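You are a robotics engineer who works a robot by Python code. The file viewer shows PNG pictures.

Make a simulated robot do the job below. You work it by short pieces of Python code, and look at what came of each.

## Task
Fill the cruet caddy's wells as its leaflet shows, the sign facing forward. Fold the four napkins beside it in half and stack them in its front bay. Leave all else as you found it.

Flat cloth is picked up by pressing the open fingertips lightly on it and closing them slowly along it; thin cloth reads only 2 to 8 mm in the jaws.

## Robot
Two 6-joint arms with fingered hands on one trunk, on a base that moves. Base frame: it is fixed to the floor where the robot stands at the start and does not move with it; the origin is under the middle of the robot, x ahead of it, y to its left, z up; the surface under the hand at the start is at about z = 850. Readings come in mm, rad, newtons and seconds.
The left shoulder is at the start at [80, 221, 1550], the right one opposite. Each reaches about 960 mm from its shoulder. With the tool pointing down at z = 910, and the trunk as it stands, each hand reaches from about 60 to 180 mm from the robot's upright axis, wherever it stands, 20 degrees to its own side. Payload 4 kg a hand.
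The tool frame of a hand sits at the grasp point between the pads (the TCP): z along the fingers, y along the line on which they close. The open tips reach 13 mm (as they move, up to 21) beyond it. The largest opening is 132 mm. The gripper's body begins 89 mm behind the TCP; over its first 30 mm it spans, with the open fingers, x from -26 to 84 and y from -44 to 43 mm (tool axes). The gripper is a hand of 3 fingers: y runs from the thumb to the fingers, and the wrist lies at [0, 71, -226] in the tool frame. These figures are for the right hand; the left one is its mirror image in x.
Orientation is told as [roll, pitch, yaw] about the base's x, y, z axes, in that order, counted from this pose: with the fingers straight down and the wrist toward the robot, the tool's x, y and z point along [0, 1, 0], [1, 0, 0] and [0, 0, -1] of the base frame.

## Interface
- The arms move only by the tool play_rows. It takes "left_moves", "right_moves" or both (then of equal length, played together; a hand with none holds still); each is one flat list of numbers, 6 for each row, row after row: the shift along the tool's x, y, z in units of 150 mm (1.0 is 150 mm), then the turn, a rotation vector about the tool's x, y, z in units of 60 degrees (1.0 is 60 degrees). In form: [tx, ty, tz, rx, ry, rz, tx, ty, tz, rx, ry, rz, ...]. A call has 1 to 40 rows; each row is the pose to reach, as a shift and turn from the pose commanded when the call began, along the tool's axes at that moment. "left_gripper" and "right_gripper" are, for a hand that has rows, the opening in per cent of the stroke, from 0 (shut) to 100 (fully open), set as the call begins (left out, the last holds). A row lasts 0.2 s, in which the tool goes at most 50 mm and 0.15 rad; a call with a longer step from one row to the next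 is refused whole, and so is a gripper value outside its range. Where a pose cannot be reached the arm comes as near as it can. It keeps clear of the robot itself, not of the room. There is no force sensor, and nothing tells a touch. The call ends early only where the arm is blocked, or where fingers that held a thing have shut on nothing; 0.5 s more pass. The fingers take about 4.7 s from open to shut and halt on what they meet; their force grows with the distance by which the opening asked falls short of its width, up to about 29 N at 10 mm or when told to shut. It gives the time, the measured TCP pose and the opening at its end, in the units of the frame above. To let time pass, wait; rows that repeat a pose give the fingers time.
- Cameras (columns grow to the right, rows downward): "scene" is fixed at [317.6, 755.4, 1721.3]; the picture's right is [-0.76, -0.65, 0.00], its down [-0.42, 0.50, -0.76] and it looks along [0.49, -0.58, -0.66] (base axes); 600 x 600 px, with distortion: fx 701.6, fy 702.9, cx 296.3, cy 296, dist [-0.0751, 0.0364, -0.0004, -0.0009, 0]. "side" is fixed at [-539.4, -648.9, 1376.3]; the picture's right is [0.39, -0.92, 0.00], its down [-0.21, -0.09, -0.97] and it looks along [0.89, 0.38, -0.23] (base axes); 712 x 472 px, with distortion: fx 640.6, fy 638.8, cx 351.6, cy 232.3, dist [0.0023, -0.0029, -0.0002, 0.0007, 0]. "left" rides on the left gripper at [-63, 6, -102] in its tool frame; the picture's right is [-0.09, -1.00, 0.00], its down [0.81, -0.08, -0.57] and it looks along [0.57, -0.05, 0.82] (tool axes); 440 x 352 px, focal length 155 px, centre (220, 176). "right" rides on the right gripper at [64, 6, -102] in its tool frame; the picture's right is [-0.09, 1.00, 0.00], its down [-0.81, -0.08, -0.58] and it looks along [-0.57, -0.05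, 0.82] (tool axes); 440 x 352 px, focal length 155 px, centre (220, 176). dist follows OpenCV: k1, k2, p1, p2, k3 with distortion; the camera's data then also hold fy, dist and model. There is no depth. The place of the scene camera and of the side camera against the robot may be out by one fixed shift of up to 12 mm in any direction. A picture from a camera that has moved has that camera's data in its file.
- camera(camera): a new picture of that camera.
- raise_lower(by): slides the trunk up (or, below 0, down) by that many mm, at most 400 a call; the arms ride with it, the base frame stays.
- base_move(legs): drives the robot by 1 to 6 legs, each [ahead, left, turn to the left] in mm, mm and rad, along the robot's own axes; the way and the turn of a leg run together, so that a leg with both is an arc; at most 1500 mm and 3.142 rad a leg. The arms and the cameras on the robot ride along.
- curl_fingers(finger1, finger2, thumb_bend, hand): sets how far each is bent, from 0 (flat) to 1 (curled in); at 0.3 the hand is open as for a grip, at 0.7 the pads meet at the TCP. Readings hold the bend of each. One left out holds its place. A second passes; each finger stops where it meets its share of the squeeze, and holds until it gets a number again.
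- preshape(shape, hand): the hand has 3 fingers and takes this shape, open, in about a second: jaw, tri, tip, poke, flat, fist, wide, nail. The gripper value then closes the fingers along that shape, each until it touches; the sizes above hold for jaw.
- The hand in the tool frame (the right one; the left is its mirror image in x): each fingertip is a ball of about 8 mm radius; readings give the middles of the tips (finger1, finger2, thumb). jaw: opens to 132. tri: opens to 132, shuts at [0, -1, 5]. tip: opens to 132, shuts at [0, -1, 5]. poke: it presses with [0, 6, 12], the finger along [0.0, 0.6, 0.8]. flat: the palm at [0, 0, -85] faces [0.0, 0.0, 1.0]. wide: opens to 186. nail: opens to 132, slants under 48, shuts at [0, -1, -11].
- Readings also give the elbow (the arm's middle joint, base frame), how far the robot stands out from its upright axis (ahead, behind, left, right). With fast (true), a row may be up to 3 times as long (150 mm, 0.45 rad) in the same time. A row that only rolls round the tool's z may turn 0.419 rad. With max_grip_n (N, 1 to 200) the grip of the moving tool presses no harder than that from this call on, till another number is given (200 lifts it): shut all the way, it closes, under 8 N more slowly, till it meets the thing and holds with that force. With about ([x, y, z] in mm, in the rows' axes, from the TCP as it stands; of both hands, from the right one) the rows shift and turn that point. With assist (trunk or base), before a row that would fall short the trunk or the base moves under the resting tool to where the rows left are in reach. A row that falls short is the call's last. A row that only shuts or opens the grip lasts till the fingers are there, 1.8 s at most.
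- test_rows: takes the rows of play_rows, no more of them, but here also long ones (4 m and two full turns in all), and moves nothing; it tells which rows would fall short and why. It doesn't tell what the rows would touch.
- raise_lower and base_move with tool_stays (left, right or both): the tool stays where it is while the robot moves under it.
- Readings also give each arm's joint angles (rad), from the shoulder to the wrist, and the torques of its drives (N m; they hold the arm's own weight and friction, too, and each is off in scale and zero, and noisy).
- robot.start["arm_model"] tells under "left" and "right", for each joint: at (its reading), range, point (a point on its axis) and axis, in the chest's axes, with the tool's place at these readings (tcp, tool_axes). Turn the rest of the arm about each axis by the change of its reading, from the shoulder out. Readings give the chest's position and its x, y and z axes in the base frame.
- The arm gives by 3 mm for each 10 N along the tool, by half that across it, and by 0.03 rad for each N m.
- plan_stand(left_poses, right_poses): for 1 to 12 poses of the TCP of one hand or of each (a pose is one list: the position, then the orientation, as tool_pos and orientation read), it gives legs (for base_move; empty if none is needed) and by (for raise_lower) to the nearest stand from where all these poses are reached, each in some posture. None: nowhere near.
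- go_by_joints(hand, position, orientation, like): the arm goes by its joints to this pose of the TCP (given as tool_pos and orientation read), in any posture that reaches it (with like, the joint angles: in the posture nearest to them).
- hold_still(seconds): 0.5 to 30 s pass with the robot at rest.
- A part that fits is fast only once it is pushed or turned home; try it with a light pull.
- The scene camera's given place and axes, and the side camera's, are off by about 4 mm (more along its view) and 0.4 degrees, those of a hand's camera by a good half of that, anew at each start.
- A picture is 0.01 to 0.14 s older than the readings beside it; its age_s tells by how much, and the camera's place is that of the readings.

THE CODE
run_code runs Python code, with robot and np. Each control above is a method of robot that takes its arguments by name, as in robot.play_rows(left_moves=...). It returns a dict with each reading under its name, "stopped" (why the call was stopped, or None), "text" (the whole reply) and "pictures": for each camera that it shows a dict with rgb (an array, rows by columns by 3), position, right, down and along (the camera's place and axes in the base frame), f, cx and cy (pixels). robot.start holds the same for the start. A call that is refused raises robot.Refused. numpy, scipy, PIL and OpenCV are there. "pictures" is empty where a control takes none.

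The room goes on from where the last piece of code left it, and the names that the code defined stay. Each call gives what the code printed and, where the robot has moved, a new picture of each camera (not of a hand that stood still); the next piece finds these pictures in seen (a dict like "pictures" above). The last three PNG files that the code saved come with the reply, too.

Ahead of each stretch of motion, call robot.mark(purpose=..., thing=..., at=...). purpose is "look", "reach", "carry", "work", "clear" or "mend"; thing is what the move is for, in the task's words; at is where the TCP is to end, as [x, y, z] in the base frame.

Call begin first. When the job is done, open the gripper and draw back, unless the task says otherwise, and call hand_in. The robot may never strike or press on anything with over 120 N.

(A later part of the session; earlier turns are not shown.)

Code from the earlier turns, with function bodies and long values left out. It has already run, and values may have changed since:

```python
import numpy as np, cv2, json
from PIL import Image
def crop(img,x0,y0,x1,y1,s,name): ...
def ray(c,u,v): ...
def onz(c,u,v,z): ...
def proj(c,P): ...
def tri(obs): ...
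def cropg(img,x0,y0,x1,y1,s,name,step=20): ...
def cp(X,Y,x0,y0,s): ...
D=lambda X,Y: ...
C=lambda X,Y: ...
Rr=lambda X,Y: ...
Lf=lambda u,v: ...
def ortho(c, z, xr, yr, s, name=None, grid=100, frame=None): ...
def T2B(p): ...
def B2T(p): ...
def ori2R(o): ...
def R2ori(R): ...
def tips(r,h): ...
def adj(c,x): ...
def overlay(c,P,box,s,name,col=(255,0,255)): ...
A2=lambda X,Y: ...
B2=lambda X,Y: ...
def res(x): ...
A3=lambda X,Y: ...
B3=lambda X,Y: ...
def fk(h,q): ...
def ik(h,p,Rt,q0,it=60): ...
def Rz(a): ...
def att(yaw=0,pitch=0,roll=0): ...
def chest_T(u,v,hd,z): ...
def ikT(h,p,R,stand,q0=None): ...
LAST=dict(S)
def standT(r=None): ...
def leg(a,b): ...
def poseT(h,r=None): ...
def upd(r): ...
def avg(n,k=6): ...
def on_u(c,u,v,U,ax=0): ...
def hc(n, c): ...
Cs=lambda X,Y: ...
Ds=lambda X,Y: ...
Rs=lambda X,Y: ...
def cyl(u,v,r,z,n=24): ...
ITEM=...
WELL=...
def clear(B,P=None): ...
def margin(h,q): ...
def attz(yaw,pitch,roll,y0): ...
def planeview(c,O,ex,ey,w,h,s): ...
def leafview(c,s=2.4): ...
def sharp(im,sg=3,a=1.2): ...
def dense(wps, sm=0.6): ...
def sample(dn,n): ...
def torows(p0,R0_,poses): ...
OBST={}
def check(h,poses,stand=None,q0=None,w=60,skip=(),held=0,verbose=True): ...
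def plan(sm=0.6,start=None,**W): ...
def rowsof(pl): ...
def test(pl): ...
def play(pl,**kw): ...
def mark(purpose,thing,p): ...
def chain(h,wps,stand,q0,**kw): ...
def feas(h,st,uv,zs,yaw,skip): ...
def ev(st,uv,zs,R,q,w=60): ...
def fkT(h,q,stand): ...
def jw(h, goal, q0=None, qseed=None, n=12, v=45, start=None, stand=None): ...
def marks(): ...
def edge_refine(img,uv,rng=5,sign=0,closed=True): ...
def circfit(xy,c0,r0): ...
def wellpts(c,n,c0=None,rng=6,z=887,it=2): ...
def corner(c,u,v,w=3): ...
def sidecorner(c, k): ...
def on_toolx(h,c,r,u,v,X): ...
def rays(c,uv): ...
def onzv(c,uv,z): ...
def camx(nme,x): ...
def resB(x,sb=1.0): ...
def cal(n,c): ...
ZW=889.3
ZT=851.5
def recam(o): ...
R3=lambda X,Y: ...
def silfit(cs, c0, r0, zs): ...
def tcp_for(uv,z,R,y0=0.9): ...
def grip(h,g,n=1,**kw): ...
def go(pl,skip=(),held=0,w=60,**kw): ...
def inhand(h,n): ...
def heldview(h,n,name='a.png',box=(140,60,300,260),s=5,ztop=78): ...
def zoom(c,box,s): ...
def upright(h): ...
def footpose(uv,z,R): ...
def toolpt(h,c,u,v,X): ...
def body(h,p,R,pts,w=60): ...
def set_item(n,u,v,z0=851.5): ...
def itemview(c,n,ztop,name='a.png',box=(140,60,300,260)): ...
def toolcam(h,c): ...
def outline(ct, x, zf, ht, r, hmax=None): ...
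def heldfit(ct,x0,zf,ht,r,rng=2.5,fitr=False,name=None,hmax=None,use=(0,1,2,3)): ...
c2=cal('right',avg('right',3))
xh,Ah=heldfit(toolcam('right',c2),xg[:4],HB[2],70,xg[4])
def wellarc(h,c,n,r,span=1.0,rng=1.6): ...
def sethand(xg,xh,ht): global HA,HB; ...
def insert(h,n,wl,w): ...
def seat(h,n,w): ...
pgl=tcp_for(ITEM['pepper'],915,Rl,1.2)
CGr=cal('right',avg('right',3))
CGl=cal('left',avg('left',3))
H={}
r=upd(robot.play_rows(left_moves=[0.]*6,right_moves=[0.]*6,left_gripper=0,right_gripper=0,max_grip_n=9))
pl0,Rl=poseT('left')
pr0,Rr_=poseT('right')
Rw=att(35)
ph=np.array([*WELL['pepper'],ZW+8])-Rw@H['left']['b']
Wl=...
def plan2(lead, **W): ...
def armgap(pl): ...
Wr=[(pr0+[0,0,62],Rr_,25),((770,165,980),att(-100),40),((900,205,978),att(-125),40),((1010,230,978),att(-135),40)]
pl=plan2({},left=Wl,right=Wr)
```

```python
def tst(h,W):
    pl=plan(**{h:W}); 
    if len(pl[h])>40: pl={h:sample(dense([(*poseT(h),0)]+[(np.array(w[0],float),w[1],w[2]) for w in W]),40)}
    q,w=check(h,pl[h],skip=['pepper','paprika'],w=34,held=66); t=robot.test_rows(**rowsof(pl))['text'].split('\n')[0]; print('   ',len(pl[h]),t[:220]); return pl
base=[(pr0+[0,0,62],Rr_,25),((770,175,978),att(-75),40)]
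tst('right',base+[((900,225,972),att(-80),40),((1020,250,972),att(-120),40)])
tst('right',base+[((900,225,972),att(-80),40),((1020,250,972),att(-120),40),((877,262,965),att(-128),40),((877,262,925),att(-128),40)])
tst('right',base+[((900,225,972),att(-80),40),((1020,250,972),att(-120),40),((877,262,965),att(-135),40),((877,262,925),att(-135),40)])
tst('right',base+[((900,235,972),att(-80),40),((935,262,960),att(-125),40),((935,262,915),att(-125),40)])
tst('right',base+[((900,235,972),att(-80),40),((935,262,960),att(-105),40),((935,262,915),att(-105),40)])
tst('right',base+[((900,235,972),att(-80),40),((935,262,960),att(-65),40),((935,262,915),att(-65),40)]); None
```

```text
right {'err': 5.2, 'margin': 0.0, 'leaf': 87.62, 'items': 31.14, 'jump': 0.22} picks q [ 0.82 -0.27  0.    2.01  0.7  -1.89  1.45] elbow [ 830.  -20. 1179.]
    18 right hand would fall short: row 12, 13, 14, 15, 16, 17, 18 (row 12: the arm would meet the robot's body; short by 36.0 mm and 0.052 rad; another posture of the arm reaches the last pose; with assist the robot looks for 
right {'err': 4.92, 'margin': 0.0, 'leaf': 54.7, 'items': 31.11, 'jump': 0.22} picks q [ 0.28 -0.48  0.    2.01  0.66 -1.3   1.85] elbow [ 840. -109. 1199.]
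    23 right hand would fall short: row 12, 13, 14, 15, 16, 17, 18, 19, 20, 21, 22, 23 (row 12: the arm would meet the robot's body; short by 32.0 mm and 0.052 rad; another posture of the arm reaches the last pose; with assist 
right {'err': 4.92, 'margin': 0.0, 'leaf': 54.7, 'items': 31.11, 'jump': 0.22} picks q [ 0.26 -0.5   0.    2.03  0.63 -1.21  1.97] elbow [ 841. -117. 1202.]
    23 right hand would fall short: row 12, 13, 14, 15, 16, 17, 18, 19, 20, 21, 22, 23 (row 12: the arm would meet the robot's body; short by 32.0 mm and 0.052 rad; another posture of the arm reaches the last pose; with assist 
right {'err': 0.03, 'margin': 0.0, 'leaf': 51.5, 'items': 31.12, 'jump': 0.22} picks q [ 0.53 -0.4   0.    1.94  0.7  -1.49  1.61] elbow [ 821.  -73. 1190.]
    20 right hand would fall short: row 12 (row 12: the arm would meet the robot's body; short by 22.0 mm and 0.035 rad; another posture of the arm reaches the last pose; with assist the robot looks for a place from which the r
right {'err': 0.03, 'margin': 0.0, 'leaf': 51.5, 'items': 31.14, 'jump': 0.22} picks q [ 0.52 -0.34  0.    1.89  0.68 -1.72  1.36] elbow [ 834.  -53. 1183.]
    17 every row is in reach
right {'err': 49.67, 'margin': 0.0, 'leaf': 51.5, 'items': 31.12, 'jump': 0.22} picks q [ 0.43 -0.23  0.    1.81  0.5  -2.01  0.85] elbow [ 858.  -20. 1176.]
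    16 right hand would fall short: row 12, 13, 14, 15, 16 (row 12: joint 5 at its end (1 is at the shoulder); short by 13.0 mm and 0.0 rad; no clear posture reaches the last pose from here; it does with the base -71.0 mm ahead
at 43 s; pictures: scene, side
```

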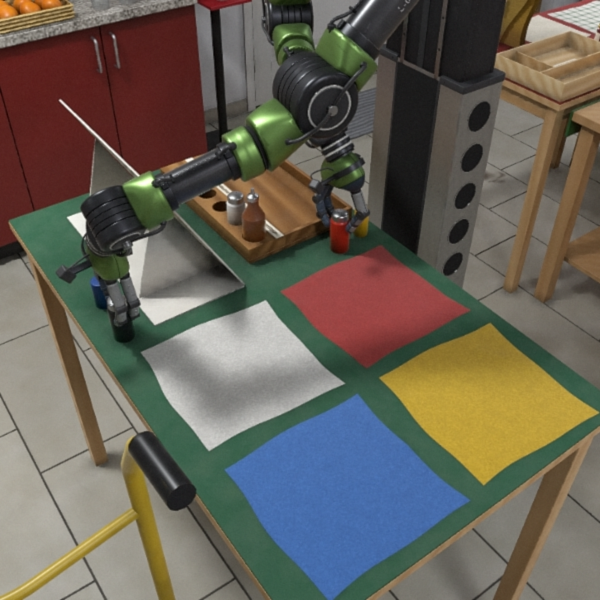

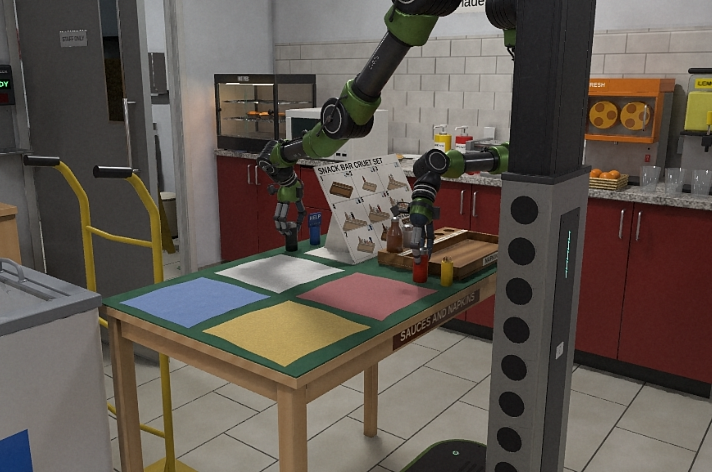

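```python
import re
def rowinfo(h,ps,rows):
    q=np.array(LAST[h+'_joint angles']); st=standT()
    for i,(p,R) in enumerate(ps):
        q,e,pts=ikT(h,p,R,st,q0=q)
        if i+1 in rows: print('  row',i+1,p.round(),'yaw',round(np.degrees(np.arctan2(-R[0,1],R[1,1]))),q,'elbow',pts[3].round())
pl_=tst('right',base+[((900,235,972),att(-80),40),((935,262,960),att(-125),40),((935,262,915),att(-125),40)]); rowinfo('right',pl_['right'],range(9,17))
for uv in [WELL['paprika'],WELL['picks'],(1010,250)]:
  for yw in (-120,-135,-150):
    pl_=tst('right',[(pr0+[0,0,62],Rr_,45),((770,220,978),att(-100),45),((830,262,968),att(-125),45),((*uv,962),att(yw),45),((*uv,920),att(yw),45)])
```

```text
right {'err': 0.03, 'margin': 0.0, 'leaf': 51.5, 'items': 31.12, 'jump': 0.22} picks q [ 0.53 -0.4   0.    1.94  0.7  -1.49  1.61] elbow [ 821.  -73. 1190.]
    20 right hand would fall short: row 12 (row 12: the arm would meet the robot's body; short by 22.0 mm and 0.035 rad; another posture of the arm reaches the last pose; with assist the robot looks for a place from which the r
  row 9 [796. 187. 977.] yaw -76 [-0.07 -0.55  0.    2.21  0.7  -1.75  1.5 ] elbow [ 890. -139. 1210.]
  row 10 [831. 203. 975.] yaw -77 [ 0.12 -0.51  0.    2.18  0.69 -1.86  1.38] elbow [ 861. -123. 1203.]
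  row 11 [866. 219. 974.] yaw -79 [ 0.27 -0.45  0.    2.14  0.67 -1.96  1.28] elbow [ 844.  -99. 1195.]
  row 12 [894. 233. 972.] yaw -81 [ 0.38 -0.39  0.    2.1   0.66 -2.01  1.24] elbow [ 838.  -77. 1189.]
  row 13 [906. 240. 970.] yaw -88 [ 0.43 -0.38  0.    2.08  0.67 -1.97  1.29] elbow [ 835.  -71. 1188.]
  row 14 [912. 244. 968.] yaw -95 [ 0.46 -0.39  0.    2.08  0.69 -1.9   1.37] elbow [ 831.  -71. 1188.]
  row 15 [918. 249. 966.] yaw -103 [ 0.48 -0.39  0.    2.08  0.7  -1.83  1.45] elbow [ 828.  -72. 1189.]
  row 16 [923. 253. 964.] yaw -110 [ 0.51 -0.4   0.    2.08  0.7  -1.75  1.53] elbow [ 825.  -73. 1189.]
right {'err': 0.04, 'margin': 0.36, 'leaf': 53.3, 'items': 2.77, 'jump': 0.22} salt q [ 0.29 -0.45  0.    1.98  0.69 -1.39  1.73] elbow [ 841. -100. 1196.]
    13 every row is in reach
right {'err': 0.04, 'margin': 0.36, 'leaf': 53.3, 'items': 2.38, 'jump': 0.21} salt q [ 0.26 -0.5   0.    2.01  0.64 -1.2   1.96] elbow [ 841. -117. 1202.]
    14 every row is in reach
right {'err': 0.04, 'margin': 0.36, 'leaf': 53.3, 'items': 2.59, 'jump': 0.21} salt q [ 0.2  -0.54  0.    2.03  0.52 -1.    2.25] elbow [ 848. -132. 1208.]
    16 every row is in reach
right {'err': 0.04, 'margin': 0.36, 'leaf': 53.15, 'items': 2.7, 'jump': 0.21} salt q [ 0.53 -0.39  0.    1.94  0.7  -1.56  1.56] elbow [ 824.  -68. 1188.]
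    15 right hand would fall short: row 12, 13, 14, 15 (row 12: the arm would meet the robot's body; short by 11.0 mm and 0.0 rad; another posture of the arm reaches the last pose; with assist the robot looks for a place from w
right {'err': 0.04, 'margin': 0.36, 'leaf': 53.15, 'items': 2.7, 'jump': 0.21} salt q [ 0.52 -0.44  0.    1.98  0.68 -1.38  1.76] elbow [ 816.  -84. 1194.]
    15 right hand would fall short: row 12, 13, 14, 15 (row 12: the arm would meet the robot's body; short by 10.0 mm and 0.017 rad; another posture of the arm reaches the last pose; with assist the robot looks for a place from
right {'err': 0.04, 'margin': 0.36, 'leaf': 53.15, 'items': 2.59, 'jump': 0.21} salt q [ 0.49 -0.48  0.    2.    0.63 -1.18  1.99] elbow [ 813. -100. 1200.]
    16 right hand would fall short: row 13, 14, 15, 16 (row 13: the arm would meet the robot's body; short by 20.0 mm and 0.087 rad; the last pose is in reach with the trunk moved by -200.0 mm; with assist the robot looks for a
right {'err': 0.04, 'margin': 0.21, 'leaf': 64.33, 'items': 2.77, 'jump': 0.22} salt q [ 0.8  -0.29  0.    1.87  0.68 -1.75  1.37] elbow [ 827.  -26. 1180.]
    16 right hand would fall short: row 12, 13, 14, 15, 16 (row 12: the arm would meet the robot's body; short by 38.0 mm and 0.017 rad; another posture of the arm reaches the last pose; with assist the robot looks for a place 
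right {'err': 0.04, 'margin': 0.36, 'leaf': 64.33, 'items': 2.77, 'jump': 0.22} salt q [ 0.81 -0.34  0.    1.91  0.7  -1.58  1.56] elbow [ 814.  -37. 1184.]
    16 right hand would fall short: row 12, 13, 14, 15, 16 (row 12: the arm would meet the robot's body; short by 38.0 mm and 0.035 rad; another posture of the arm reaches the last pose; with assist the robot looks for a place 
right {'err': 0.04, 'margin': 0.36, 'leaf': 64.33, 'items': 2.77, 'jump': 0.22} salt q [ 0.8  -0.39  0.    1.94  0.68 -1.4   1.76] elbow [ 802.  -50. 1188.]
    16 right hand would fall short: row 12, 13, 14, 15, 16 (row 12: the arm would meet the robot's body; short by 36.0 mm and 0.087 rad; another posture of the arm reaches the last pose; with assist the robot looks for a place
at 43 s; pictures: scene, side
```

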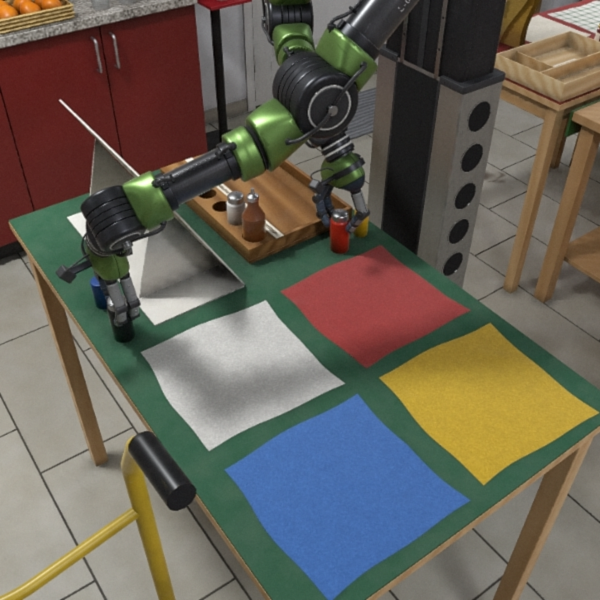

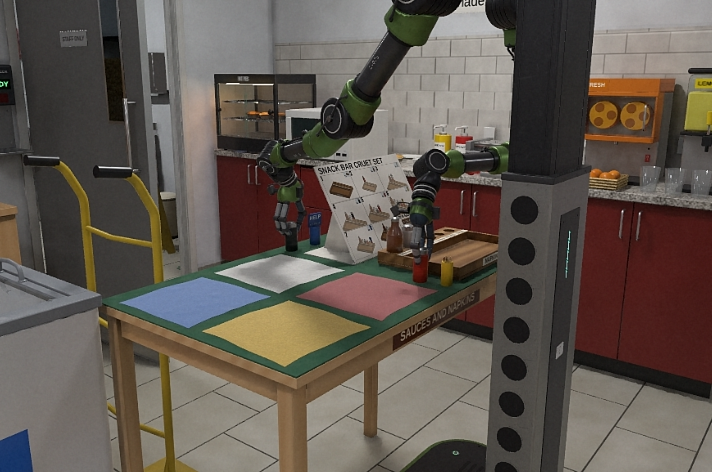

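```python
Wl=[(pl0+[0,0,30],Rl,25),((505,560,980),att(90),45),((505,400,1005),att(90),45),((600,330,1025),att(88),45),((720,320,1030),att(78),45),(ph+[-8,12,45],att(55),40),(ph+[0,0,14],Rw,30),(ph,Rw,12)]
for park in [((760,55,980),att(-60)),((730,45,980),att(-65))]:
    Wr=[(pr0+[0,0,62],Rr_,25),((670,100,982),att(-70),40),(*park,40)]
    pl=plan2({},left=Wl,right=Wr)
    check('left',pl['left'],skip=['pepper','paprika','sign'],w=34,held=66); check('right',pl['right'],skip=['paprika','pepper'],w=34,held=66); print(armgap(pl),len(pl['left']))
    print(robot.test_rows(**rowsof(pl))['text'].split('\n')[0][:300])
```

```text
left {'err': 0.05, 'margin': 0.24, 'leaf': 36.05, 'items': 7.7, 'jump': 0.19} salt q [-0.86  0.19  0.    1.49  0.71 -1.72  1.56] elbow [ 517.   93. 1189.]
right {'err': 0.03, 'margin': 0.24, 'leaf': 194.74, 'items': 26.81, 'jump': 0.16} picks q [-0.71 -0.83  0.    2.33  0.7  -1.4   1.67] elbow [1042. -166. 1268.]
92 22
every row is in reach
left {'err': 0.05, 'margin': 0.24, 'leaf': 36.05, 'items': 7.7, 'jump': 0.19} salt q [-0.86  0.19  0.    1.49  0.71 -1.72  1.56] elbow [ 517.   93. 1189.]
right {'err': 0.01, 'margin': 0.25, 'leaf': 194.67, 'items': 27.44, 'jump': 0.1} picks q [-1.02 -0.8   0.    2.32  0.62 -1.16  2.02] elbow [1085. -101. 1260.]
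96 22
every row is in reach
at 43 s; pictures: scene, side
```

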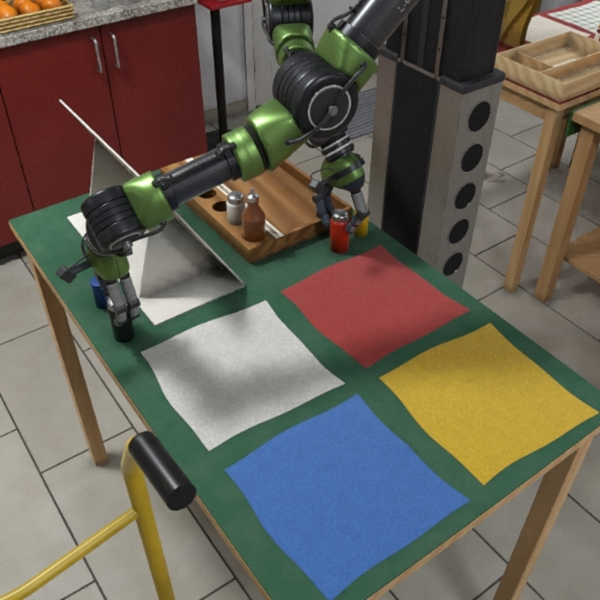

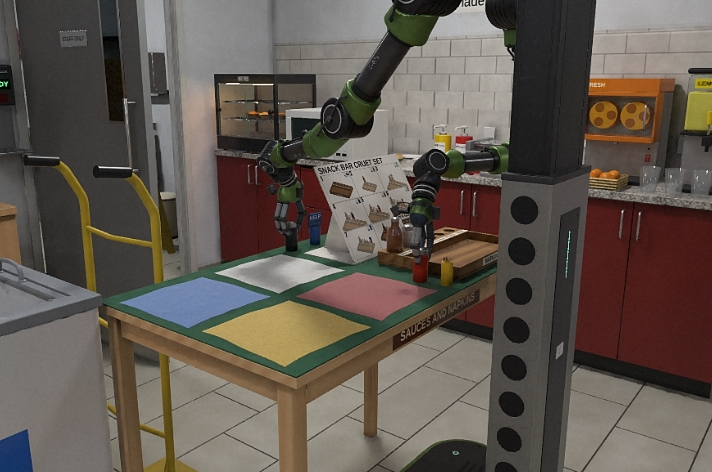

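```python
Wl=[(pl0+[0,0,30],Rl,25),((505,560,980),att(90),45),((505,400,1005),att(90),45),((600,332,1028),att(88),45),((730,324,1036),att(78),45),(ph+[0,12,52],att(56),40),(ph+[0,0,14],Rw,30),(ph,Rw,12)]
Wr=[(pr0+[0,0,62],Rr_,25),((670,105,982),att(-70),40),((750,75,980),att(-70),40)]
pl=plan2({},left=Wl,right=Wr); print(armgap(pl))
mark('carry','pepper (paprika held ready)',ph-[0,0,34])
go(pl,skip=['pepper','paprika'],w=34,held=66)
c2=cal('left',avg('left',3)); xh,Ah=heldfit(toolcam('left',c2),H['left']['xg'][:4],H['left']['b'][2],70,18.7); print(xh)
c2r=cal('right',avg('right',3)); xr,Ar=heldfit(toolcam('right',c2r),H['right']['xg'][:4],H['right']['b'][2],70,18.7); print(xr)
Image.fromarray(np.hstack([Ah,Ar])).save('a.png')
for n in ['paprika','picks']:
    try: print(n,wellpts(c2,n,z=ZW,rng=2.5)[1],WELL[n])
    except Exception as e: print(n,e)
print(wellarc('left',c2,'pepper',19.9,rng=2.2),WELL['pepper'])
```

```text
70
left {'err': 0.05, 'margin': 0.24, 'leaf': 35.12, 'items': 15.93, 'jump': 0.19} sign q [-0.86  0.19  0.    1.49  0.71 -1.72  1.56] elbow [ 517.   93. 1189.]
right {'err': 0.05, 'margin': 0.25, 'leaf': 194.67, 'items': 28.3, 'jump': 0.12} picks q [-0.68 -0.8   0.    2.32  0.68 -1.32  1.8 ] elbow [1032. -163. 1261.]
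left 22 rows; at [814.5 260.5 960.8] err [-2.  -0.2  0.1] rot [ 0.07 -0.09 -0.21] w 31.6
right 22 rows; at [749.5  76.2 980. ] err [-0.5  1.2  0. ] rot [0.16 0.24 0.05] w 29.8
[ 0.36 -0.71 -0.66  0.61 18.7 ]
[ 0.2   1.42 -0.    1.66 18.7 ]
paprika [878.01 260.15  20.19] (np.float64(876.8343523582134), np.float64(261.6677491360298))
picks [935.7  260.03  15.99] (np.float64(934.8977014195074), np.float64(261.7485420840736))
(array([816.41, 260.39]), 25, np.float64(0.10784646871872028)) (np.float64(815.4954077538872), np.float64(261.85187645377067))
at 48 s; pictures: scene, right, left, side, a.png
```

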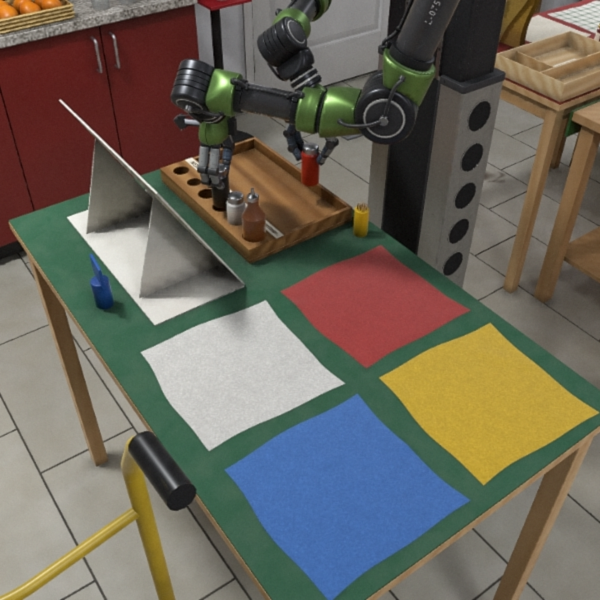

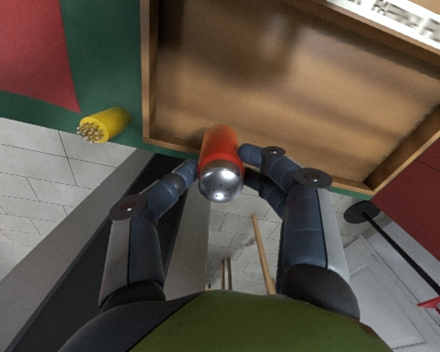

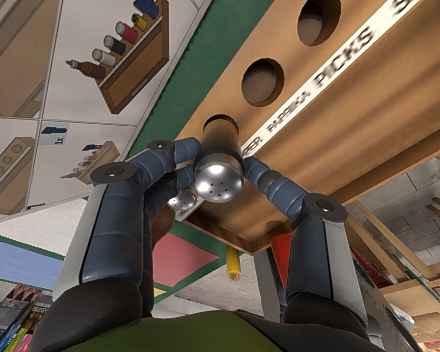

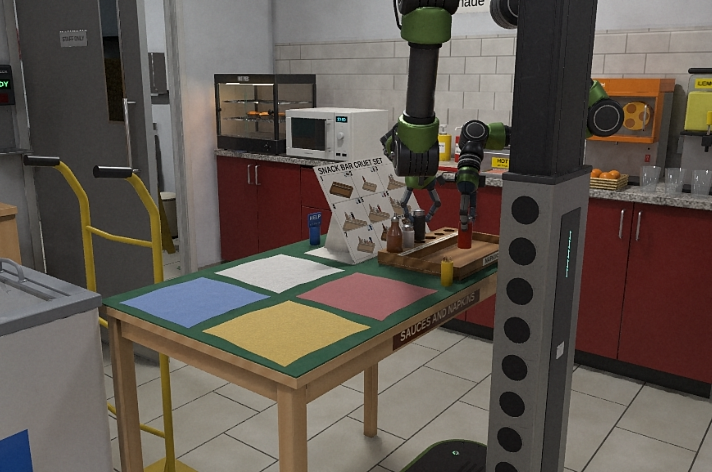

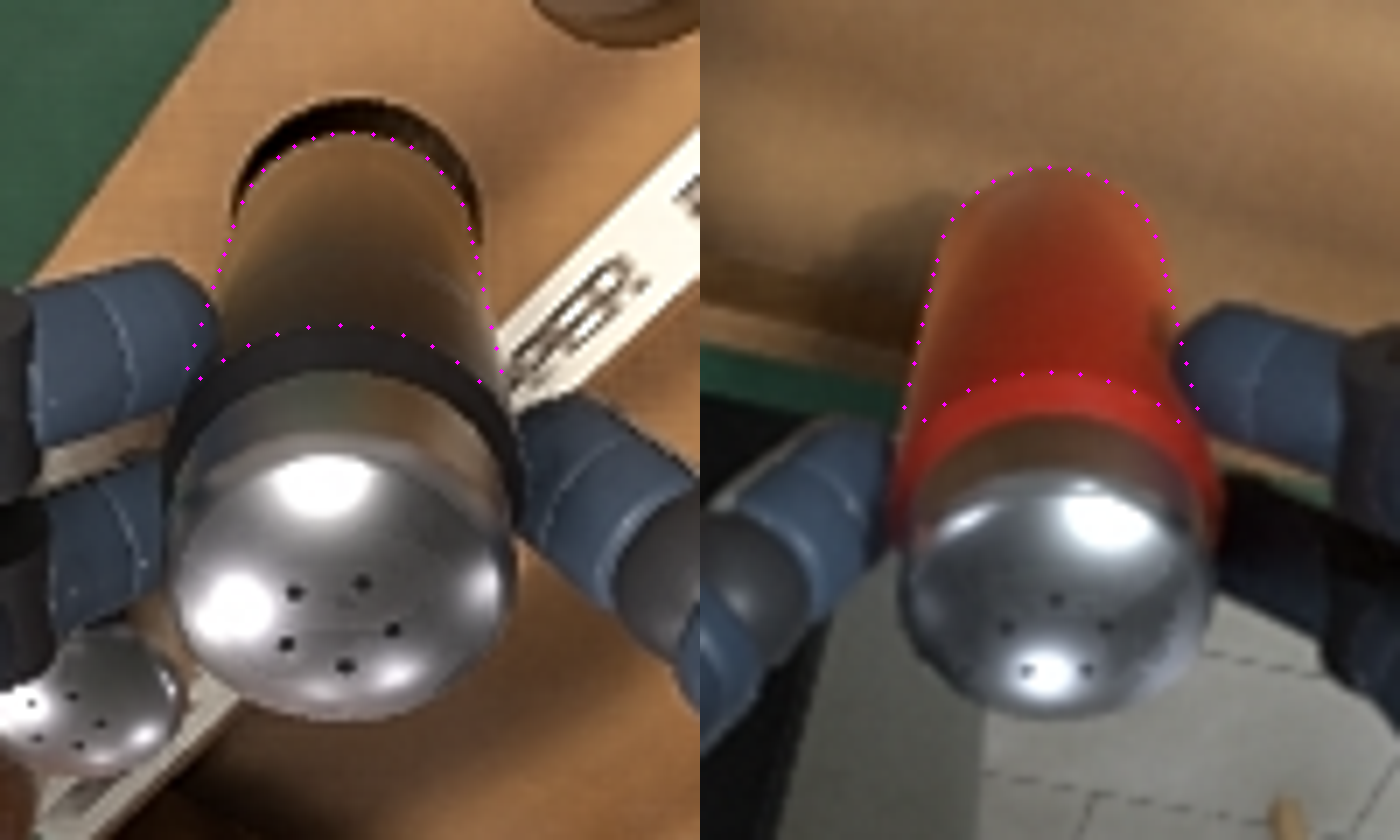

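```python
HB=np.array([0.36,-0.6,H['left']['b'][2]]); HA=H['left']['a']+[-0.003,0.018,0]; HA/=np.linalg.norm(HA)
p,R=poseT('left'); print(p+R@HB)
f,c3=insert('left','pepper',(816.4,260.4),36)
x3,A3_=heldfit(toolcam('left',c3),xh[:4],HB[2],70,18.7,use=(0,1,3),name='a.png'); print(x3)
```

```text
[814.66 259.92 897.39]
left {'err': 0.04, 'margin': 0.29, 'leaf': 76.82, 'items': 17.25, 'jump': 0.02} salt q [-0.87  0.18  0.    1.45  0.68 -1.68  1.54] elbow [ 517.   91. 1189.]
left 4 rows; at [816.6 259.9 947. ] err [-0.4 -0.1 -0.4] rot [-0.06 -0.11 -0.  ] w 31.6
foot [816.11 260.22 883.59]
[-2.25  0.4  -0.97  0.61 18.7 ]
at 49 s; pictures: scene, left, side, a.png
```

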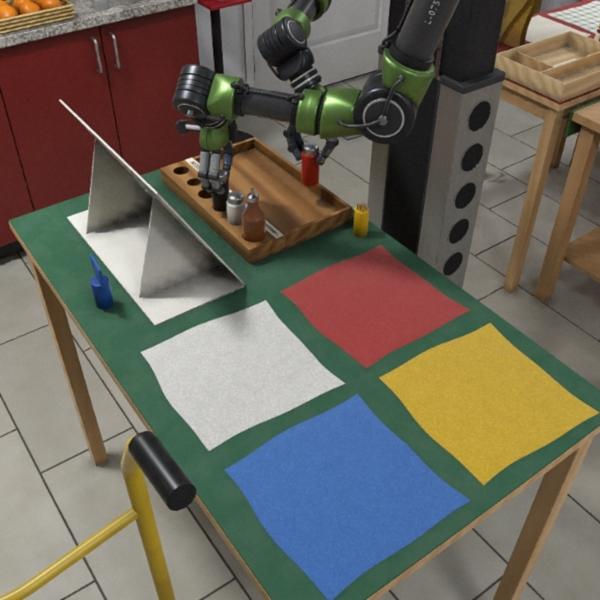

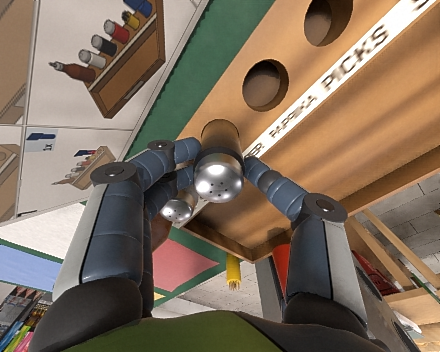

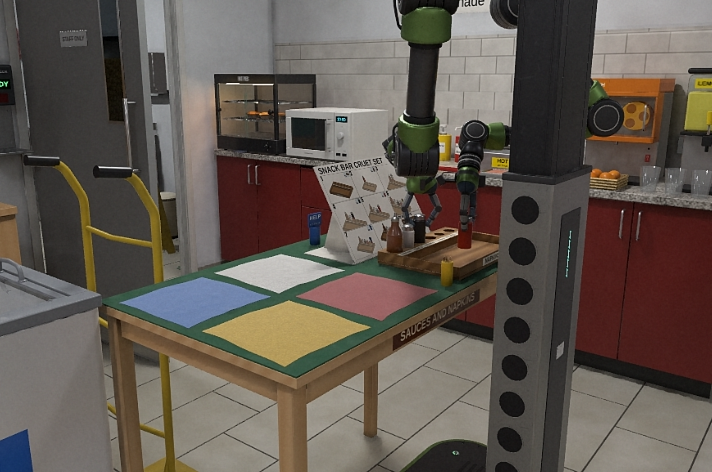

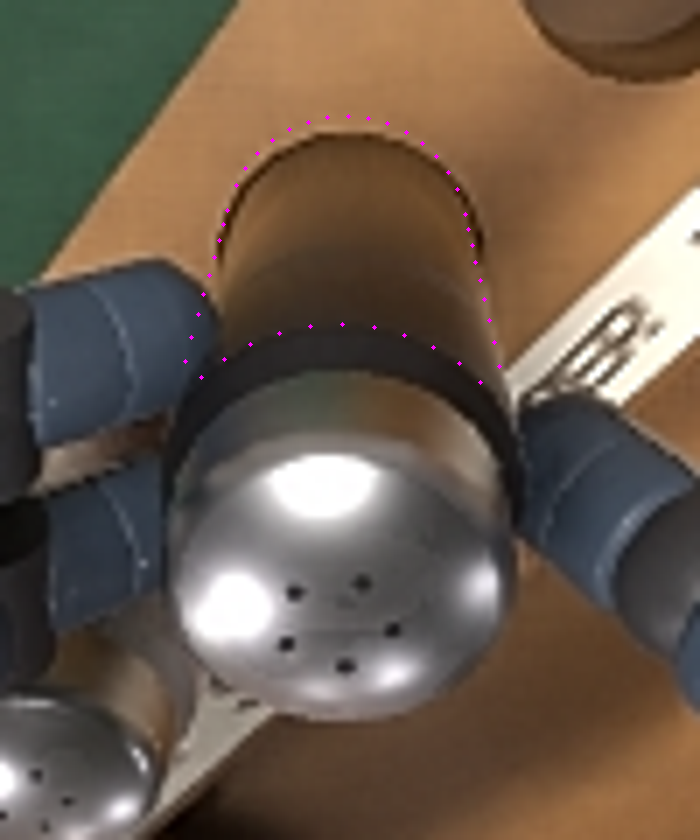

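```python
f=seat('left','pepper',36); assert f[2]<865
p,R=poseT('left'); mark('clear','pepper',p+[0,0,55])
grip('left',39)
del OBST['paprika']
p,R=poseT('left'); Rk=att(28); pgk=tcp_for((609.3,50),907.5,Rk,0.3)
Wl=[(p+[0,0,55],R,30),((745,275,1030),att(50),45),((620,235,1028),att(50),45),(pgk+[-10,30,75],att(32),45),(pgk+[0,0,40],Rk,35),(pgk,Rk,20)]
HBr=H['right']['b']+np.r_[xr[:2]-H['right']['xg'][:2],0]; HAr=H['right']['a']+np.r_[((xr[2:4]-xr[:2])-(H['right']['xg'][2:4]-H['right']['xg'][:2]))/70,0]; print(HBr,HAr)
Rw=att(-133); ph=np.array([877.3,261.8,ZW+8])-Rw@HBr
Wr=[((830,175,978),att(-100),40),(ph+[0,-25,14],att(-128),35),(ph+[0,0,10],Rw,20),(ph,Rw,12)]
for ld in (5,7,9):
    pl=plan2({'right':ld},left=Wl,right=Wr); print(ld,armgap(pl),len(pl['left']))
pl=plan2({'right':7},left=Wl,right=Wr)
check('left',pl['left'],skip=['pepper'],w=51); check('left',pl['left'],skip=['picks'],w=51); check('right',pl['right'],w=34,held=66)
print(robot.test_rows(**rowsof(pl))['text'].split('\n')[0][:300])
q=ikT('left',(935,260,965),att(28),standT(),q0=np.array(LAST['left_joint angles']))[0]
chain('left',[((935,260,975),att(28)),((935,260,919),att(28))],standT(),q,w=45,skip=['picks'])
```

```text
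left {'err': 0.04, 'margin': 0.33, 'leaf': 65.72, 'items': 11.01, 'jump': 0.02} salt q [-0.87  0.19  0.    1.38  0.68 -1.63  1.49] elbow [ 518.   92. 1189.]
left 5 rows; at [817.3 259.9 925.9] err [0.6 0.1 0.9] rot [0. 0. 0.] w 31.6
seated foot [816.72 260.27 862.49]
left width 51.2 [[-11.9, 34.1, 5.7], [11.9, 33.2, 5.2], [-0.1, -34.7, 3.7]] [0.54, 0.55, 0.54] [816.7 260.1 924.8]
[ 0.84  0.96 63.9 ] [-0.01 -0.   -1.  ]
5 45 17
7 48 19
9 48 21
left {'err': 0.05, 'margin': 0.05, 'leaf': 65.84, 'items': 12.31, 'jump': 0.14} picks q [-1.01 -0.56  0.    2.01  0.7  -1.53  1.43] elbow [ 294.  -69. 1213.]
left {'err': 0.05, 'margin': 0.05, 'leaf': 65.84, 'items': 8.26, 'jump': 0.14} pepper q [-1.01 -0.56  0.    2.01  0.7  -1.53  1.43] elbow [ 294.  -69. 1213.]
right {'err': 0.05, 'margin': 0.25, 'leaf': 71.99, 'items': 17.32, 'jump': 0.23} pepper q [ 0.26 -0.5   0.    2.14  0.62 -1.31  2.  ] elbow [ 840. -119. 1203.]
right hand would fall short: row 16, 17, 18, 19 (row 16: the arm would meet the robot's body; short by 20.0 mm and 0.122 rad; another posture of the arm reaches the last pose; with assist the robot looks for a place from which the rows are in reach)
left {'err': 0.03, 'margin': 0.38, 'leaf': 58.59, 'items': 64.28, 'jump': 0.03} pepper q [-1.    0.54  0.    0.83  0.7  -1.47  1.38] elbow [ 626.  145. 1249.]
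at 52 s; pictures: scene, left, side
```

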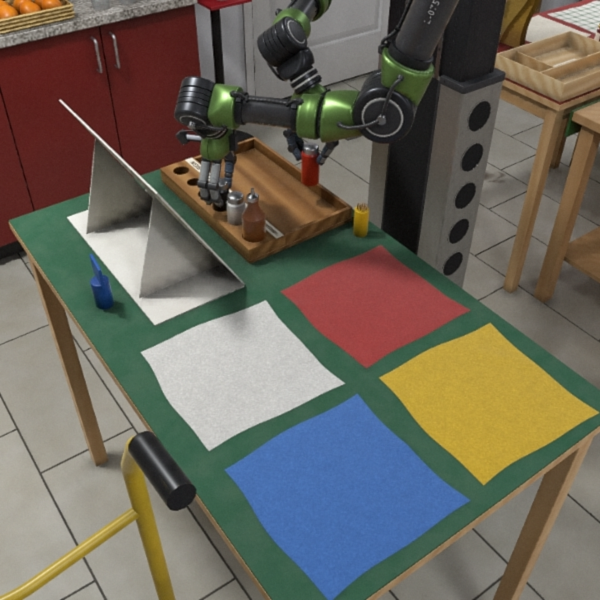

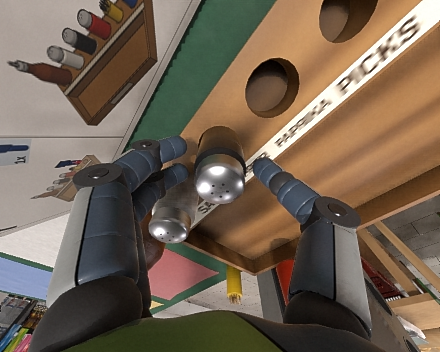

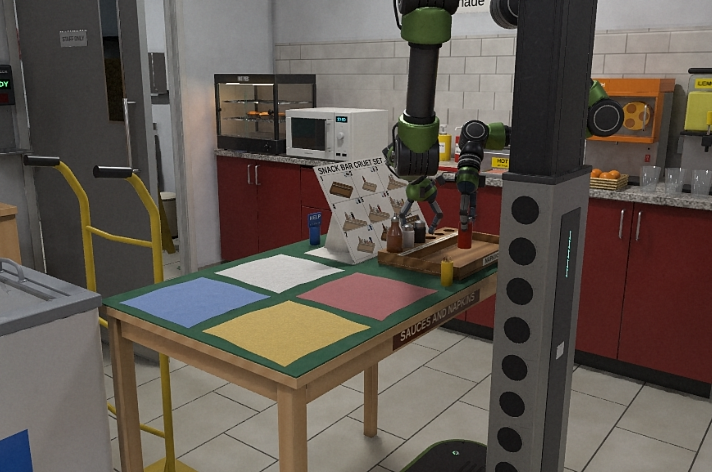

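```python
Wl=[(p+[0,0,58],R,30),((760,275,1028),att(52),45),((620,235,1028),att(52),45),(pgk+[-10,30,75],att(34),45),(pgk+[0,0,40],Rk,35),(pgk,Rk,20)]
for yw in (-138,-145):
    Rw=att(yw); ph=np.array([877.3,261.8,ZW+8])-Rw@HBr
    Wr=[((815,165,978),att(-112),40),(ph+[-14,-30,14],att(yw),35),(ph+[0,0,10],Rw,20),(ph,Rw,12)]
    pl=plan2({'right':6},left=Wl,right=Wr); print(armgap(pl),len(pl['left']))
    check('left',pl['left'],skip=['picks'],w=51); check('right',pl['right'],w=34,held=66)
    t=robot.test_rows(**rowsof(pl))['text'].split('\n')[0][:300]; print(t)
    if 'every' in t: break
if 'every' in t:
    mark('carry','paprika (left hand to the picks)',ph-[0,0,34])
    play(pl)
    c2=cal('right',avg('right',3)); xh,Ah=heldfit(toolcam('right',c2),xr[:4],HBr[2],70,18.7); print(xh)
    print(wellarc('right',c2,'paprika',19.9,rng=2.0),WELL['paprika'])
    CGl=cal('left',avg('left',3)); ITEM['picks']=(609.3,50); b,a=inhand('left','picks')
    xk,Ak=heldfit(toolcam('left',CGl),np.r_[b[:2],(b+a*63)[:2]],b[2],63,14.5,rng=3.5,fitr=True); print(b,a,xk)
    Image.fromarray(np.hstack([Ah,Ak])).save('a.png')
```

```text
44 19
left {'err': 0.05, 'margin': 0.07, 'leaf': 65.66, 'items': 8.36, 'jump': 0.13} pepper q [-1.01 -0.56  0.    2.01  0.7  -1.53  1.43] elbow [ 294.  -69. 1213.]
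right {'err': 0.02, 'margin': 0.25, 'leaf': 71.89, 'items': 11.25, 'jump': 0.15} pepper q [ 0.24 -0.52  0.    2.14  0.59 -1.25  2.09] elbow [ 842. -124. 1205.]
every row is in reach
left 19 rows; at [609.6  50.2 907.2] err [ 0.2  0.4 -0.3] rot [ 0.51  0.14 -0.03] w 51.3
right 19 rows; at [875.4 263.3 961.6] err [-0.6  1.3  0.4] rot [ 0.19 -0.21  0.56] w 30.4
[ 0.94  1.25  0.59  2.5  18.7 ]
(array([878.68, 261.77]), 25, np.float64(0.15890023164550912)) (np.float64(876.8343523582134), np.float64(261.6677491360298))
[ 0.49 -0.5  55.7 ] [-0.    0.01 -1.  ] [ 0.67 -2.01 -0.75 -1.42 14.95]
at 57 s; pictures: scene, right, left, side, a.png
```

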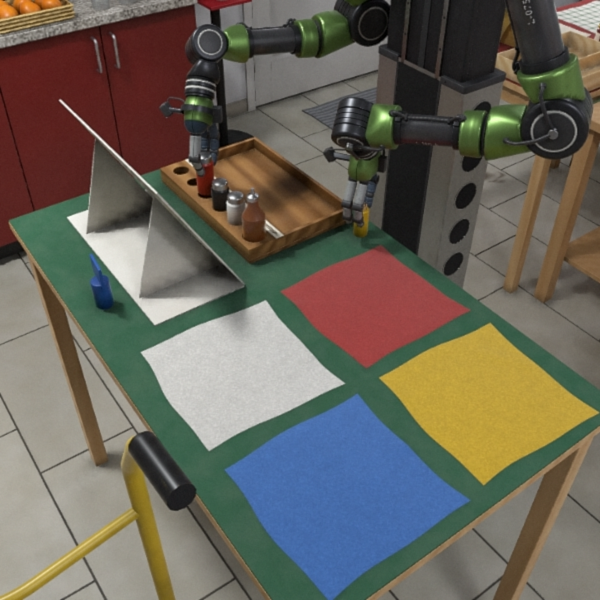

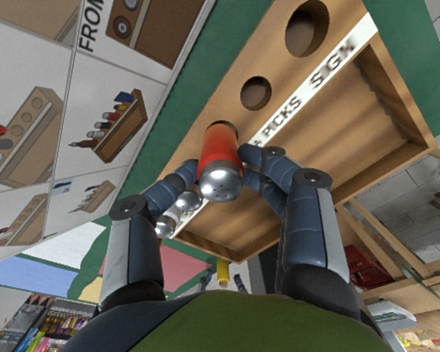

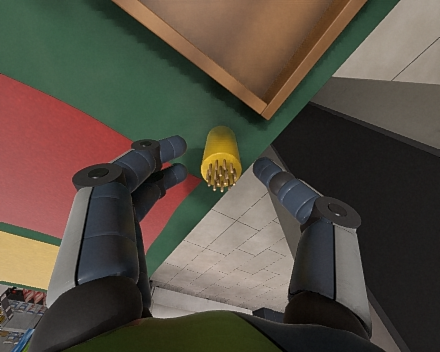

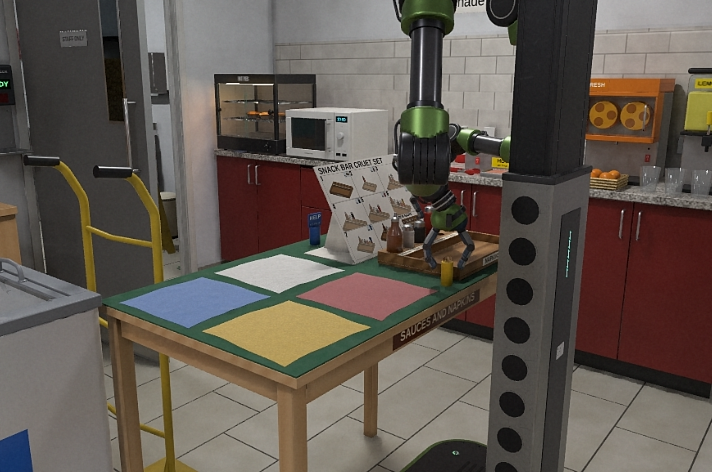

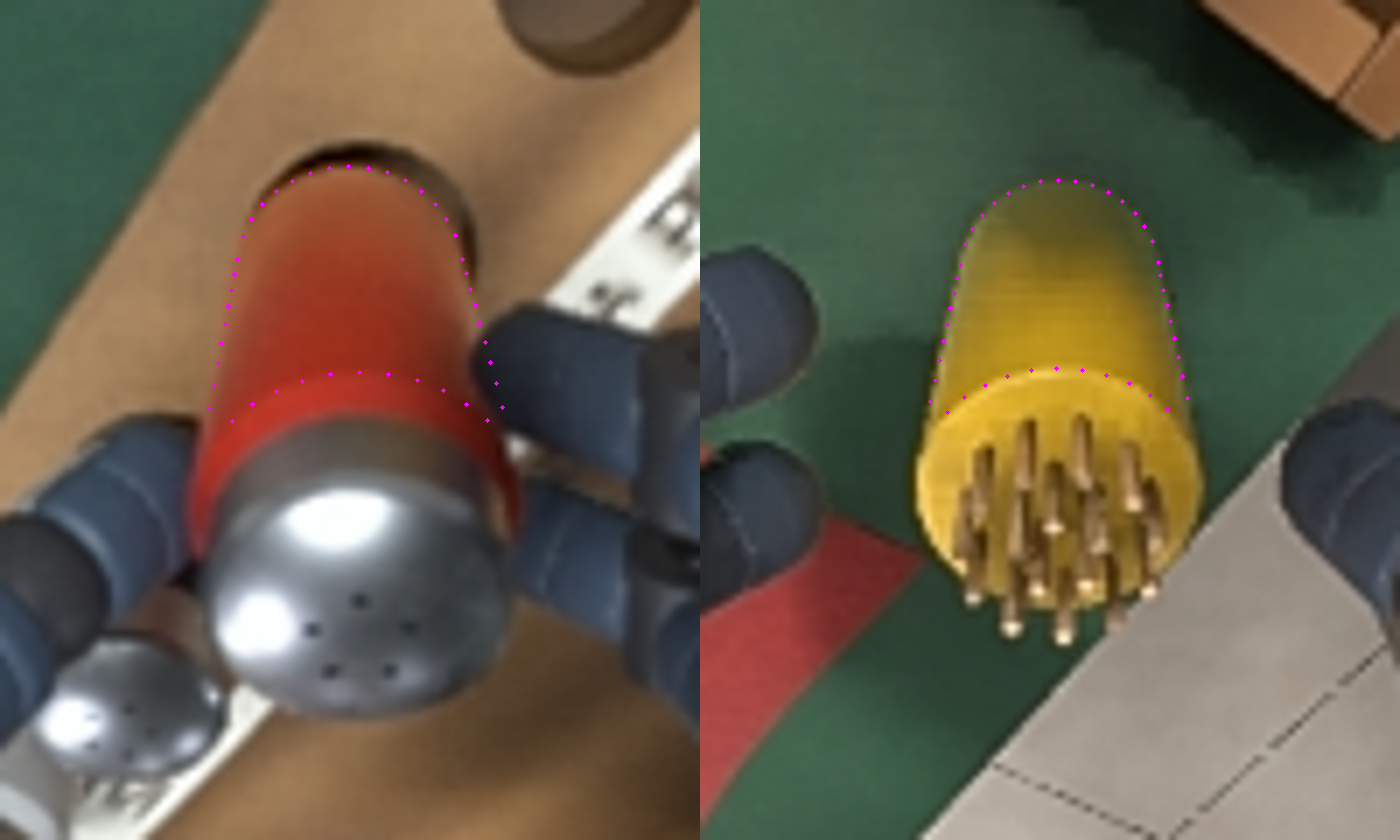

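```python
HB=np.array([0.9,1.1,HBr[2]]); HA=H['right']['a']+[-0.5/70,1.07/70,0]; HA/=np.linalg.norm(HA)
p,R=poseT('right'); print(p+R@HB)
f,c3=insert('right','paprika',(878.5,261.8),36)
a=zoom(c2,(190,110,250,210),6); b=zoom(c3,(190,110,250,210),6); Image.fromarray(np.hstack([a,b])).save('a.png')
def slip(c_a,c_b,box=(208,176,236,200)):
    x0,y0,x1,y1=box; g=lambda c:cv2.resize(cv2.cvtColor(c['rgb'],cv2.COLOR_RGB2GRAY)[y0-6:y1+6,x0-6:x1+6],None,fx=4,fy=4,interpolation=cv2.INTER_CUBIC).astype(np.float32)
    hp=lambda x:x-cv2.GaussianBlur(x,(0,0),5)
    m=cv2.matchTemplate(hp(g(c_b)),hp(g(c_a))[24:-24,24:-24],cv2.TM_CCOEFF_NORMED); _,v,_,l=cv2.minMaxLoc(m); return (np.array(l)-24)/4,v
print(slip(c2,c3))
if f[2]<885.5 and np.abs(slip(c2,c3)[0]).max()<1.5: f=seat('right','paprika',36)
```

```text
[877.09 263.28 897.71]
right {'err': 0.05, 'margin': 0.44, 'leaf': 82.14, 'items': 23.95, 'jump': 0.02} pepper q [ 0.24 -0.5   0.    2.1   0.59 -1.24  2.07] elbow [ 843. -119. 1202.]
right 3 rows; at [877.3 262.7 947.8] err [ 0.4 -0.3 -0.1] rot [-0.23  0.02 -0.07] w 30.4
foot [878.87 261.25 883.92]
(array([0., 0.]), 0.9647963047027588)
right {'err': 0.05, 'margin': 0.48, 'leaf': 71.12, 'items': 18.47, 'jump': 0.02} pepper q [ 0.24 -0.49  0.    2.03  0.6  -1.19  2.04] elbow [ 844. -116. 1201.]
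right 5 rows; at [876.6 262.6 926.8] err [-0.7 -0.1  1.3] rot [ 0.08  0.08 -0.  ] w 30.8
seated foot [878.08 261.26 862.92]
at 59 s; pictures: scene, right, side, a.png
```

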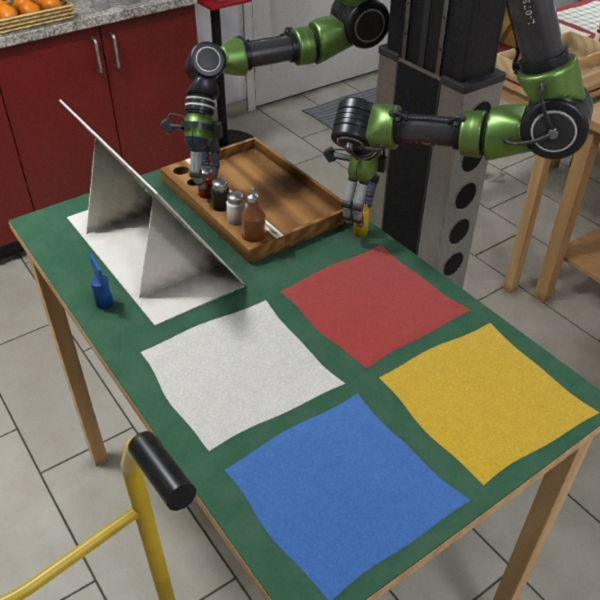

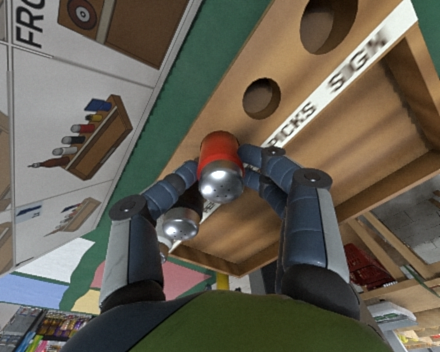

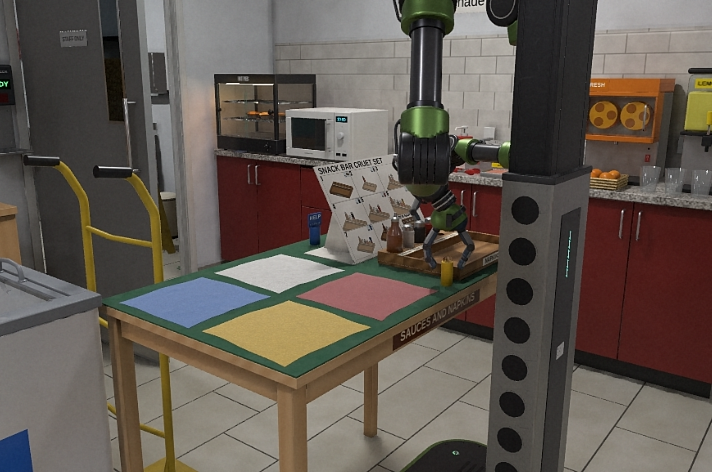

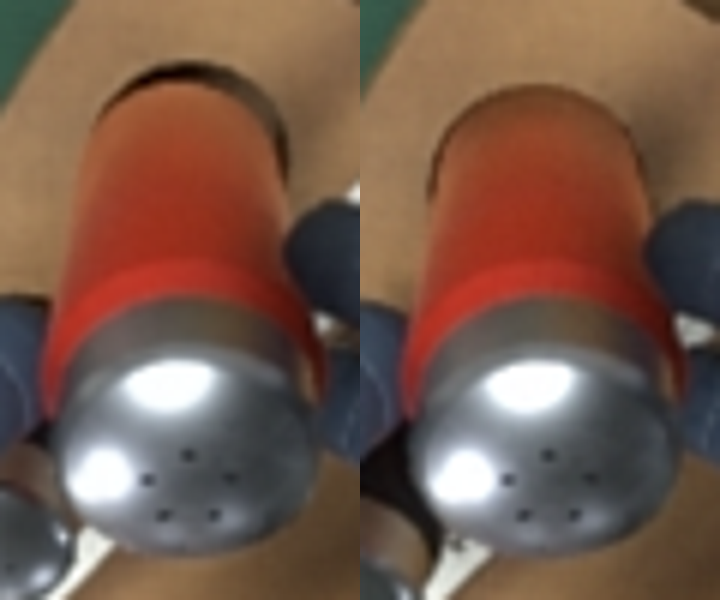

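```python
p,R=poseT('right'); mark('clear','paprika (left hand grips the picks)',p+[0,0,58])
r=upd(robot.play_rows(left_moves=[0.]*6,right_moves=[0.]*6,left_gripper=0,right_gripper=40,max_grip_n=8)); print(r['left_width'],r['right_width'],r['left_fingertips'])
assert 20<r['left_width']<31
def jpath(h,qs,start=None,n=6,v=45,stand=None):
    st=stand or standT(); pa,Ra=start or poseT(h)
    qa=ikT(h,pa,Ra,st,q0=np.array(LAST[h+'_joint angles']))[0]; Q=[qa]+[np.array(q,float) for q in qs]; W=[]
    for a,b in zip(Q[:-1],Q[1:]):
        for t in np.linspace(0,1,n+1)[1:]: W.append((*fkT(h,a*(1-t)+b*t,st),v))
    return W
p,R=poseT('right'); up=(p+[0,0,60],R)
Wr=[(*up,30)]+jpath('right',[[0.26,-0.12,0,2.1,0.5,-1.45,1.9],[0.7,0.05,0,1.95,0.3,-1.4,1.5],[1.35,0.1,0,1.7,0.1,-1.3,1.0]],start=up)
print(np.array([w[0] for w in Wr]).round()[::2])
pl0,Rk=poseT('left'); HB=np.array([0.3,-0.8,b[2] if False else 55.7]); HA=np.array([0,0.01,-1.])
Rw=att(26); ph=np.array([935.7,260.0,ZW+8])-Rw@HB
Wl=[(pl0+[0,0,62],Rk,25),((760,125,975),att(30),45),(ph+[-12,-70,18],Rw,45),(ph+[0,-12,12],Rw,30),(ph,Rw,12)]
for ld in (4,6,8):
    pl=plan2({'left':ld},left=Wl,right=Wr); print(ld,armgap(pl),len(pl['left']))
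pl=plan2({'left':6},left=Wl,right=Wr)
check('left',pl['left'],skip=['picks'],w=28,held=58); check('right',pl['right'],w=53)
print(robot.test_rows(**rowsof(pl))['text'].split('\n')[0][:300])
```

```text
21.1 52.2 [[-12.1, 17.5, 6.2], [11.8, 19.0, 5.3], [0.5, -20.3, 3.6]]
[[ 877.  263.  985.]
 [ 902.  320. 1003.]
 [ 928.  377. 1027.]
 [ 953.  431. 1060.]
 [1044.  442. 1068.]
 [1137.  435. 1079.]
 [1229.  408. 1094.]
 [1325.  323. 1079.]
 [1398.  217. 1063.]
 [1442.   96. 1047.]]
4 37 24
6 43 24
8 50 24
left {'err': 0.04, 'margin': 0.29, 'leaf': 72.74, 'items': 15.54, 'jump': 0.16} paprika q [-1.    0.52  0.    0.97  0.7  -1.59  1.43] elbow [ 621.  141. 1244.]
right {'err': 0.0, 'margin': 0.38, 'leaf': -7.02, 'items': 8.98, 'jump': 0.08} paprika q [ 1.35  0.1   0.    1.7   0.1  -1.3   1.  ] elbow [ 951.   41. 1181.]
every row is in reach
at 61 s; pictures: scene, right, left, side
```

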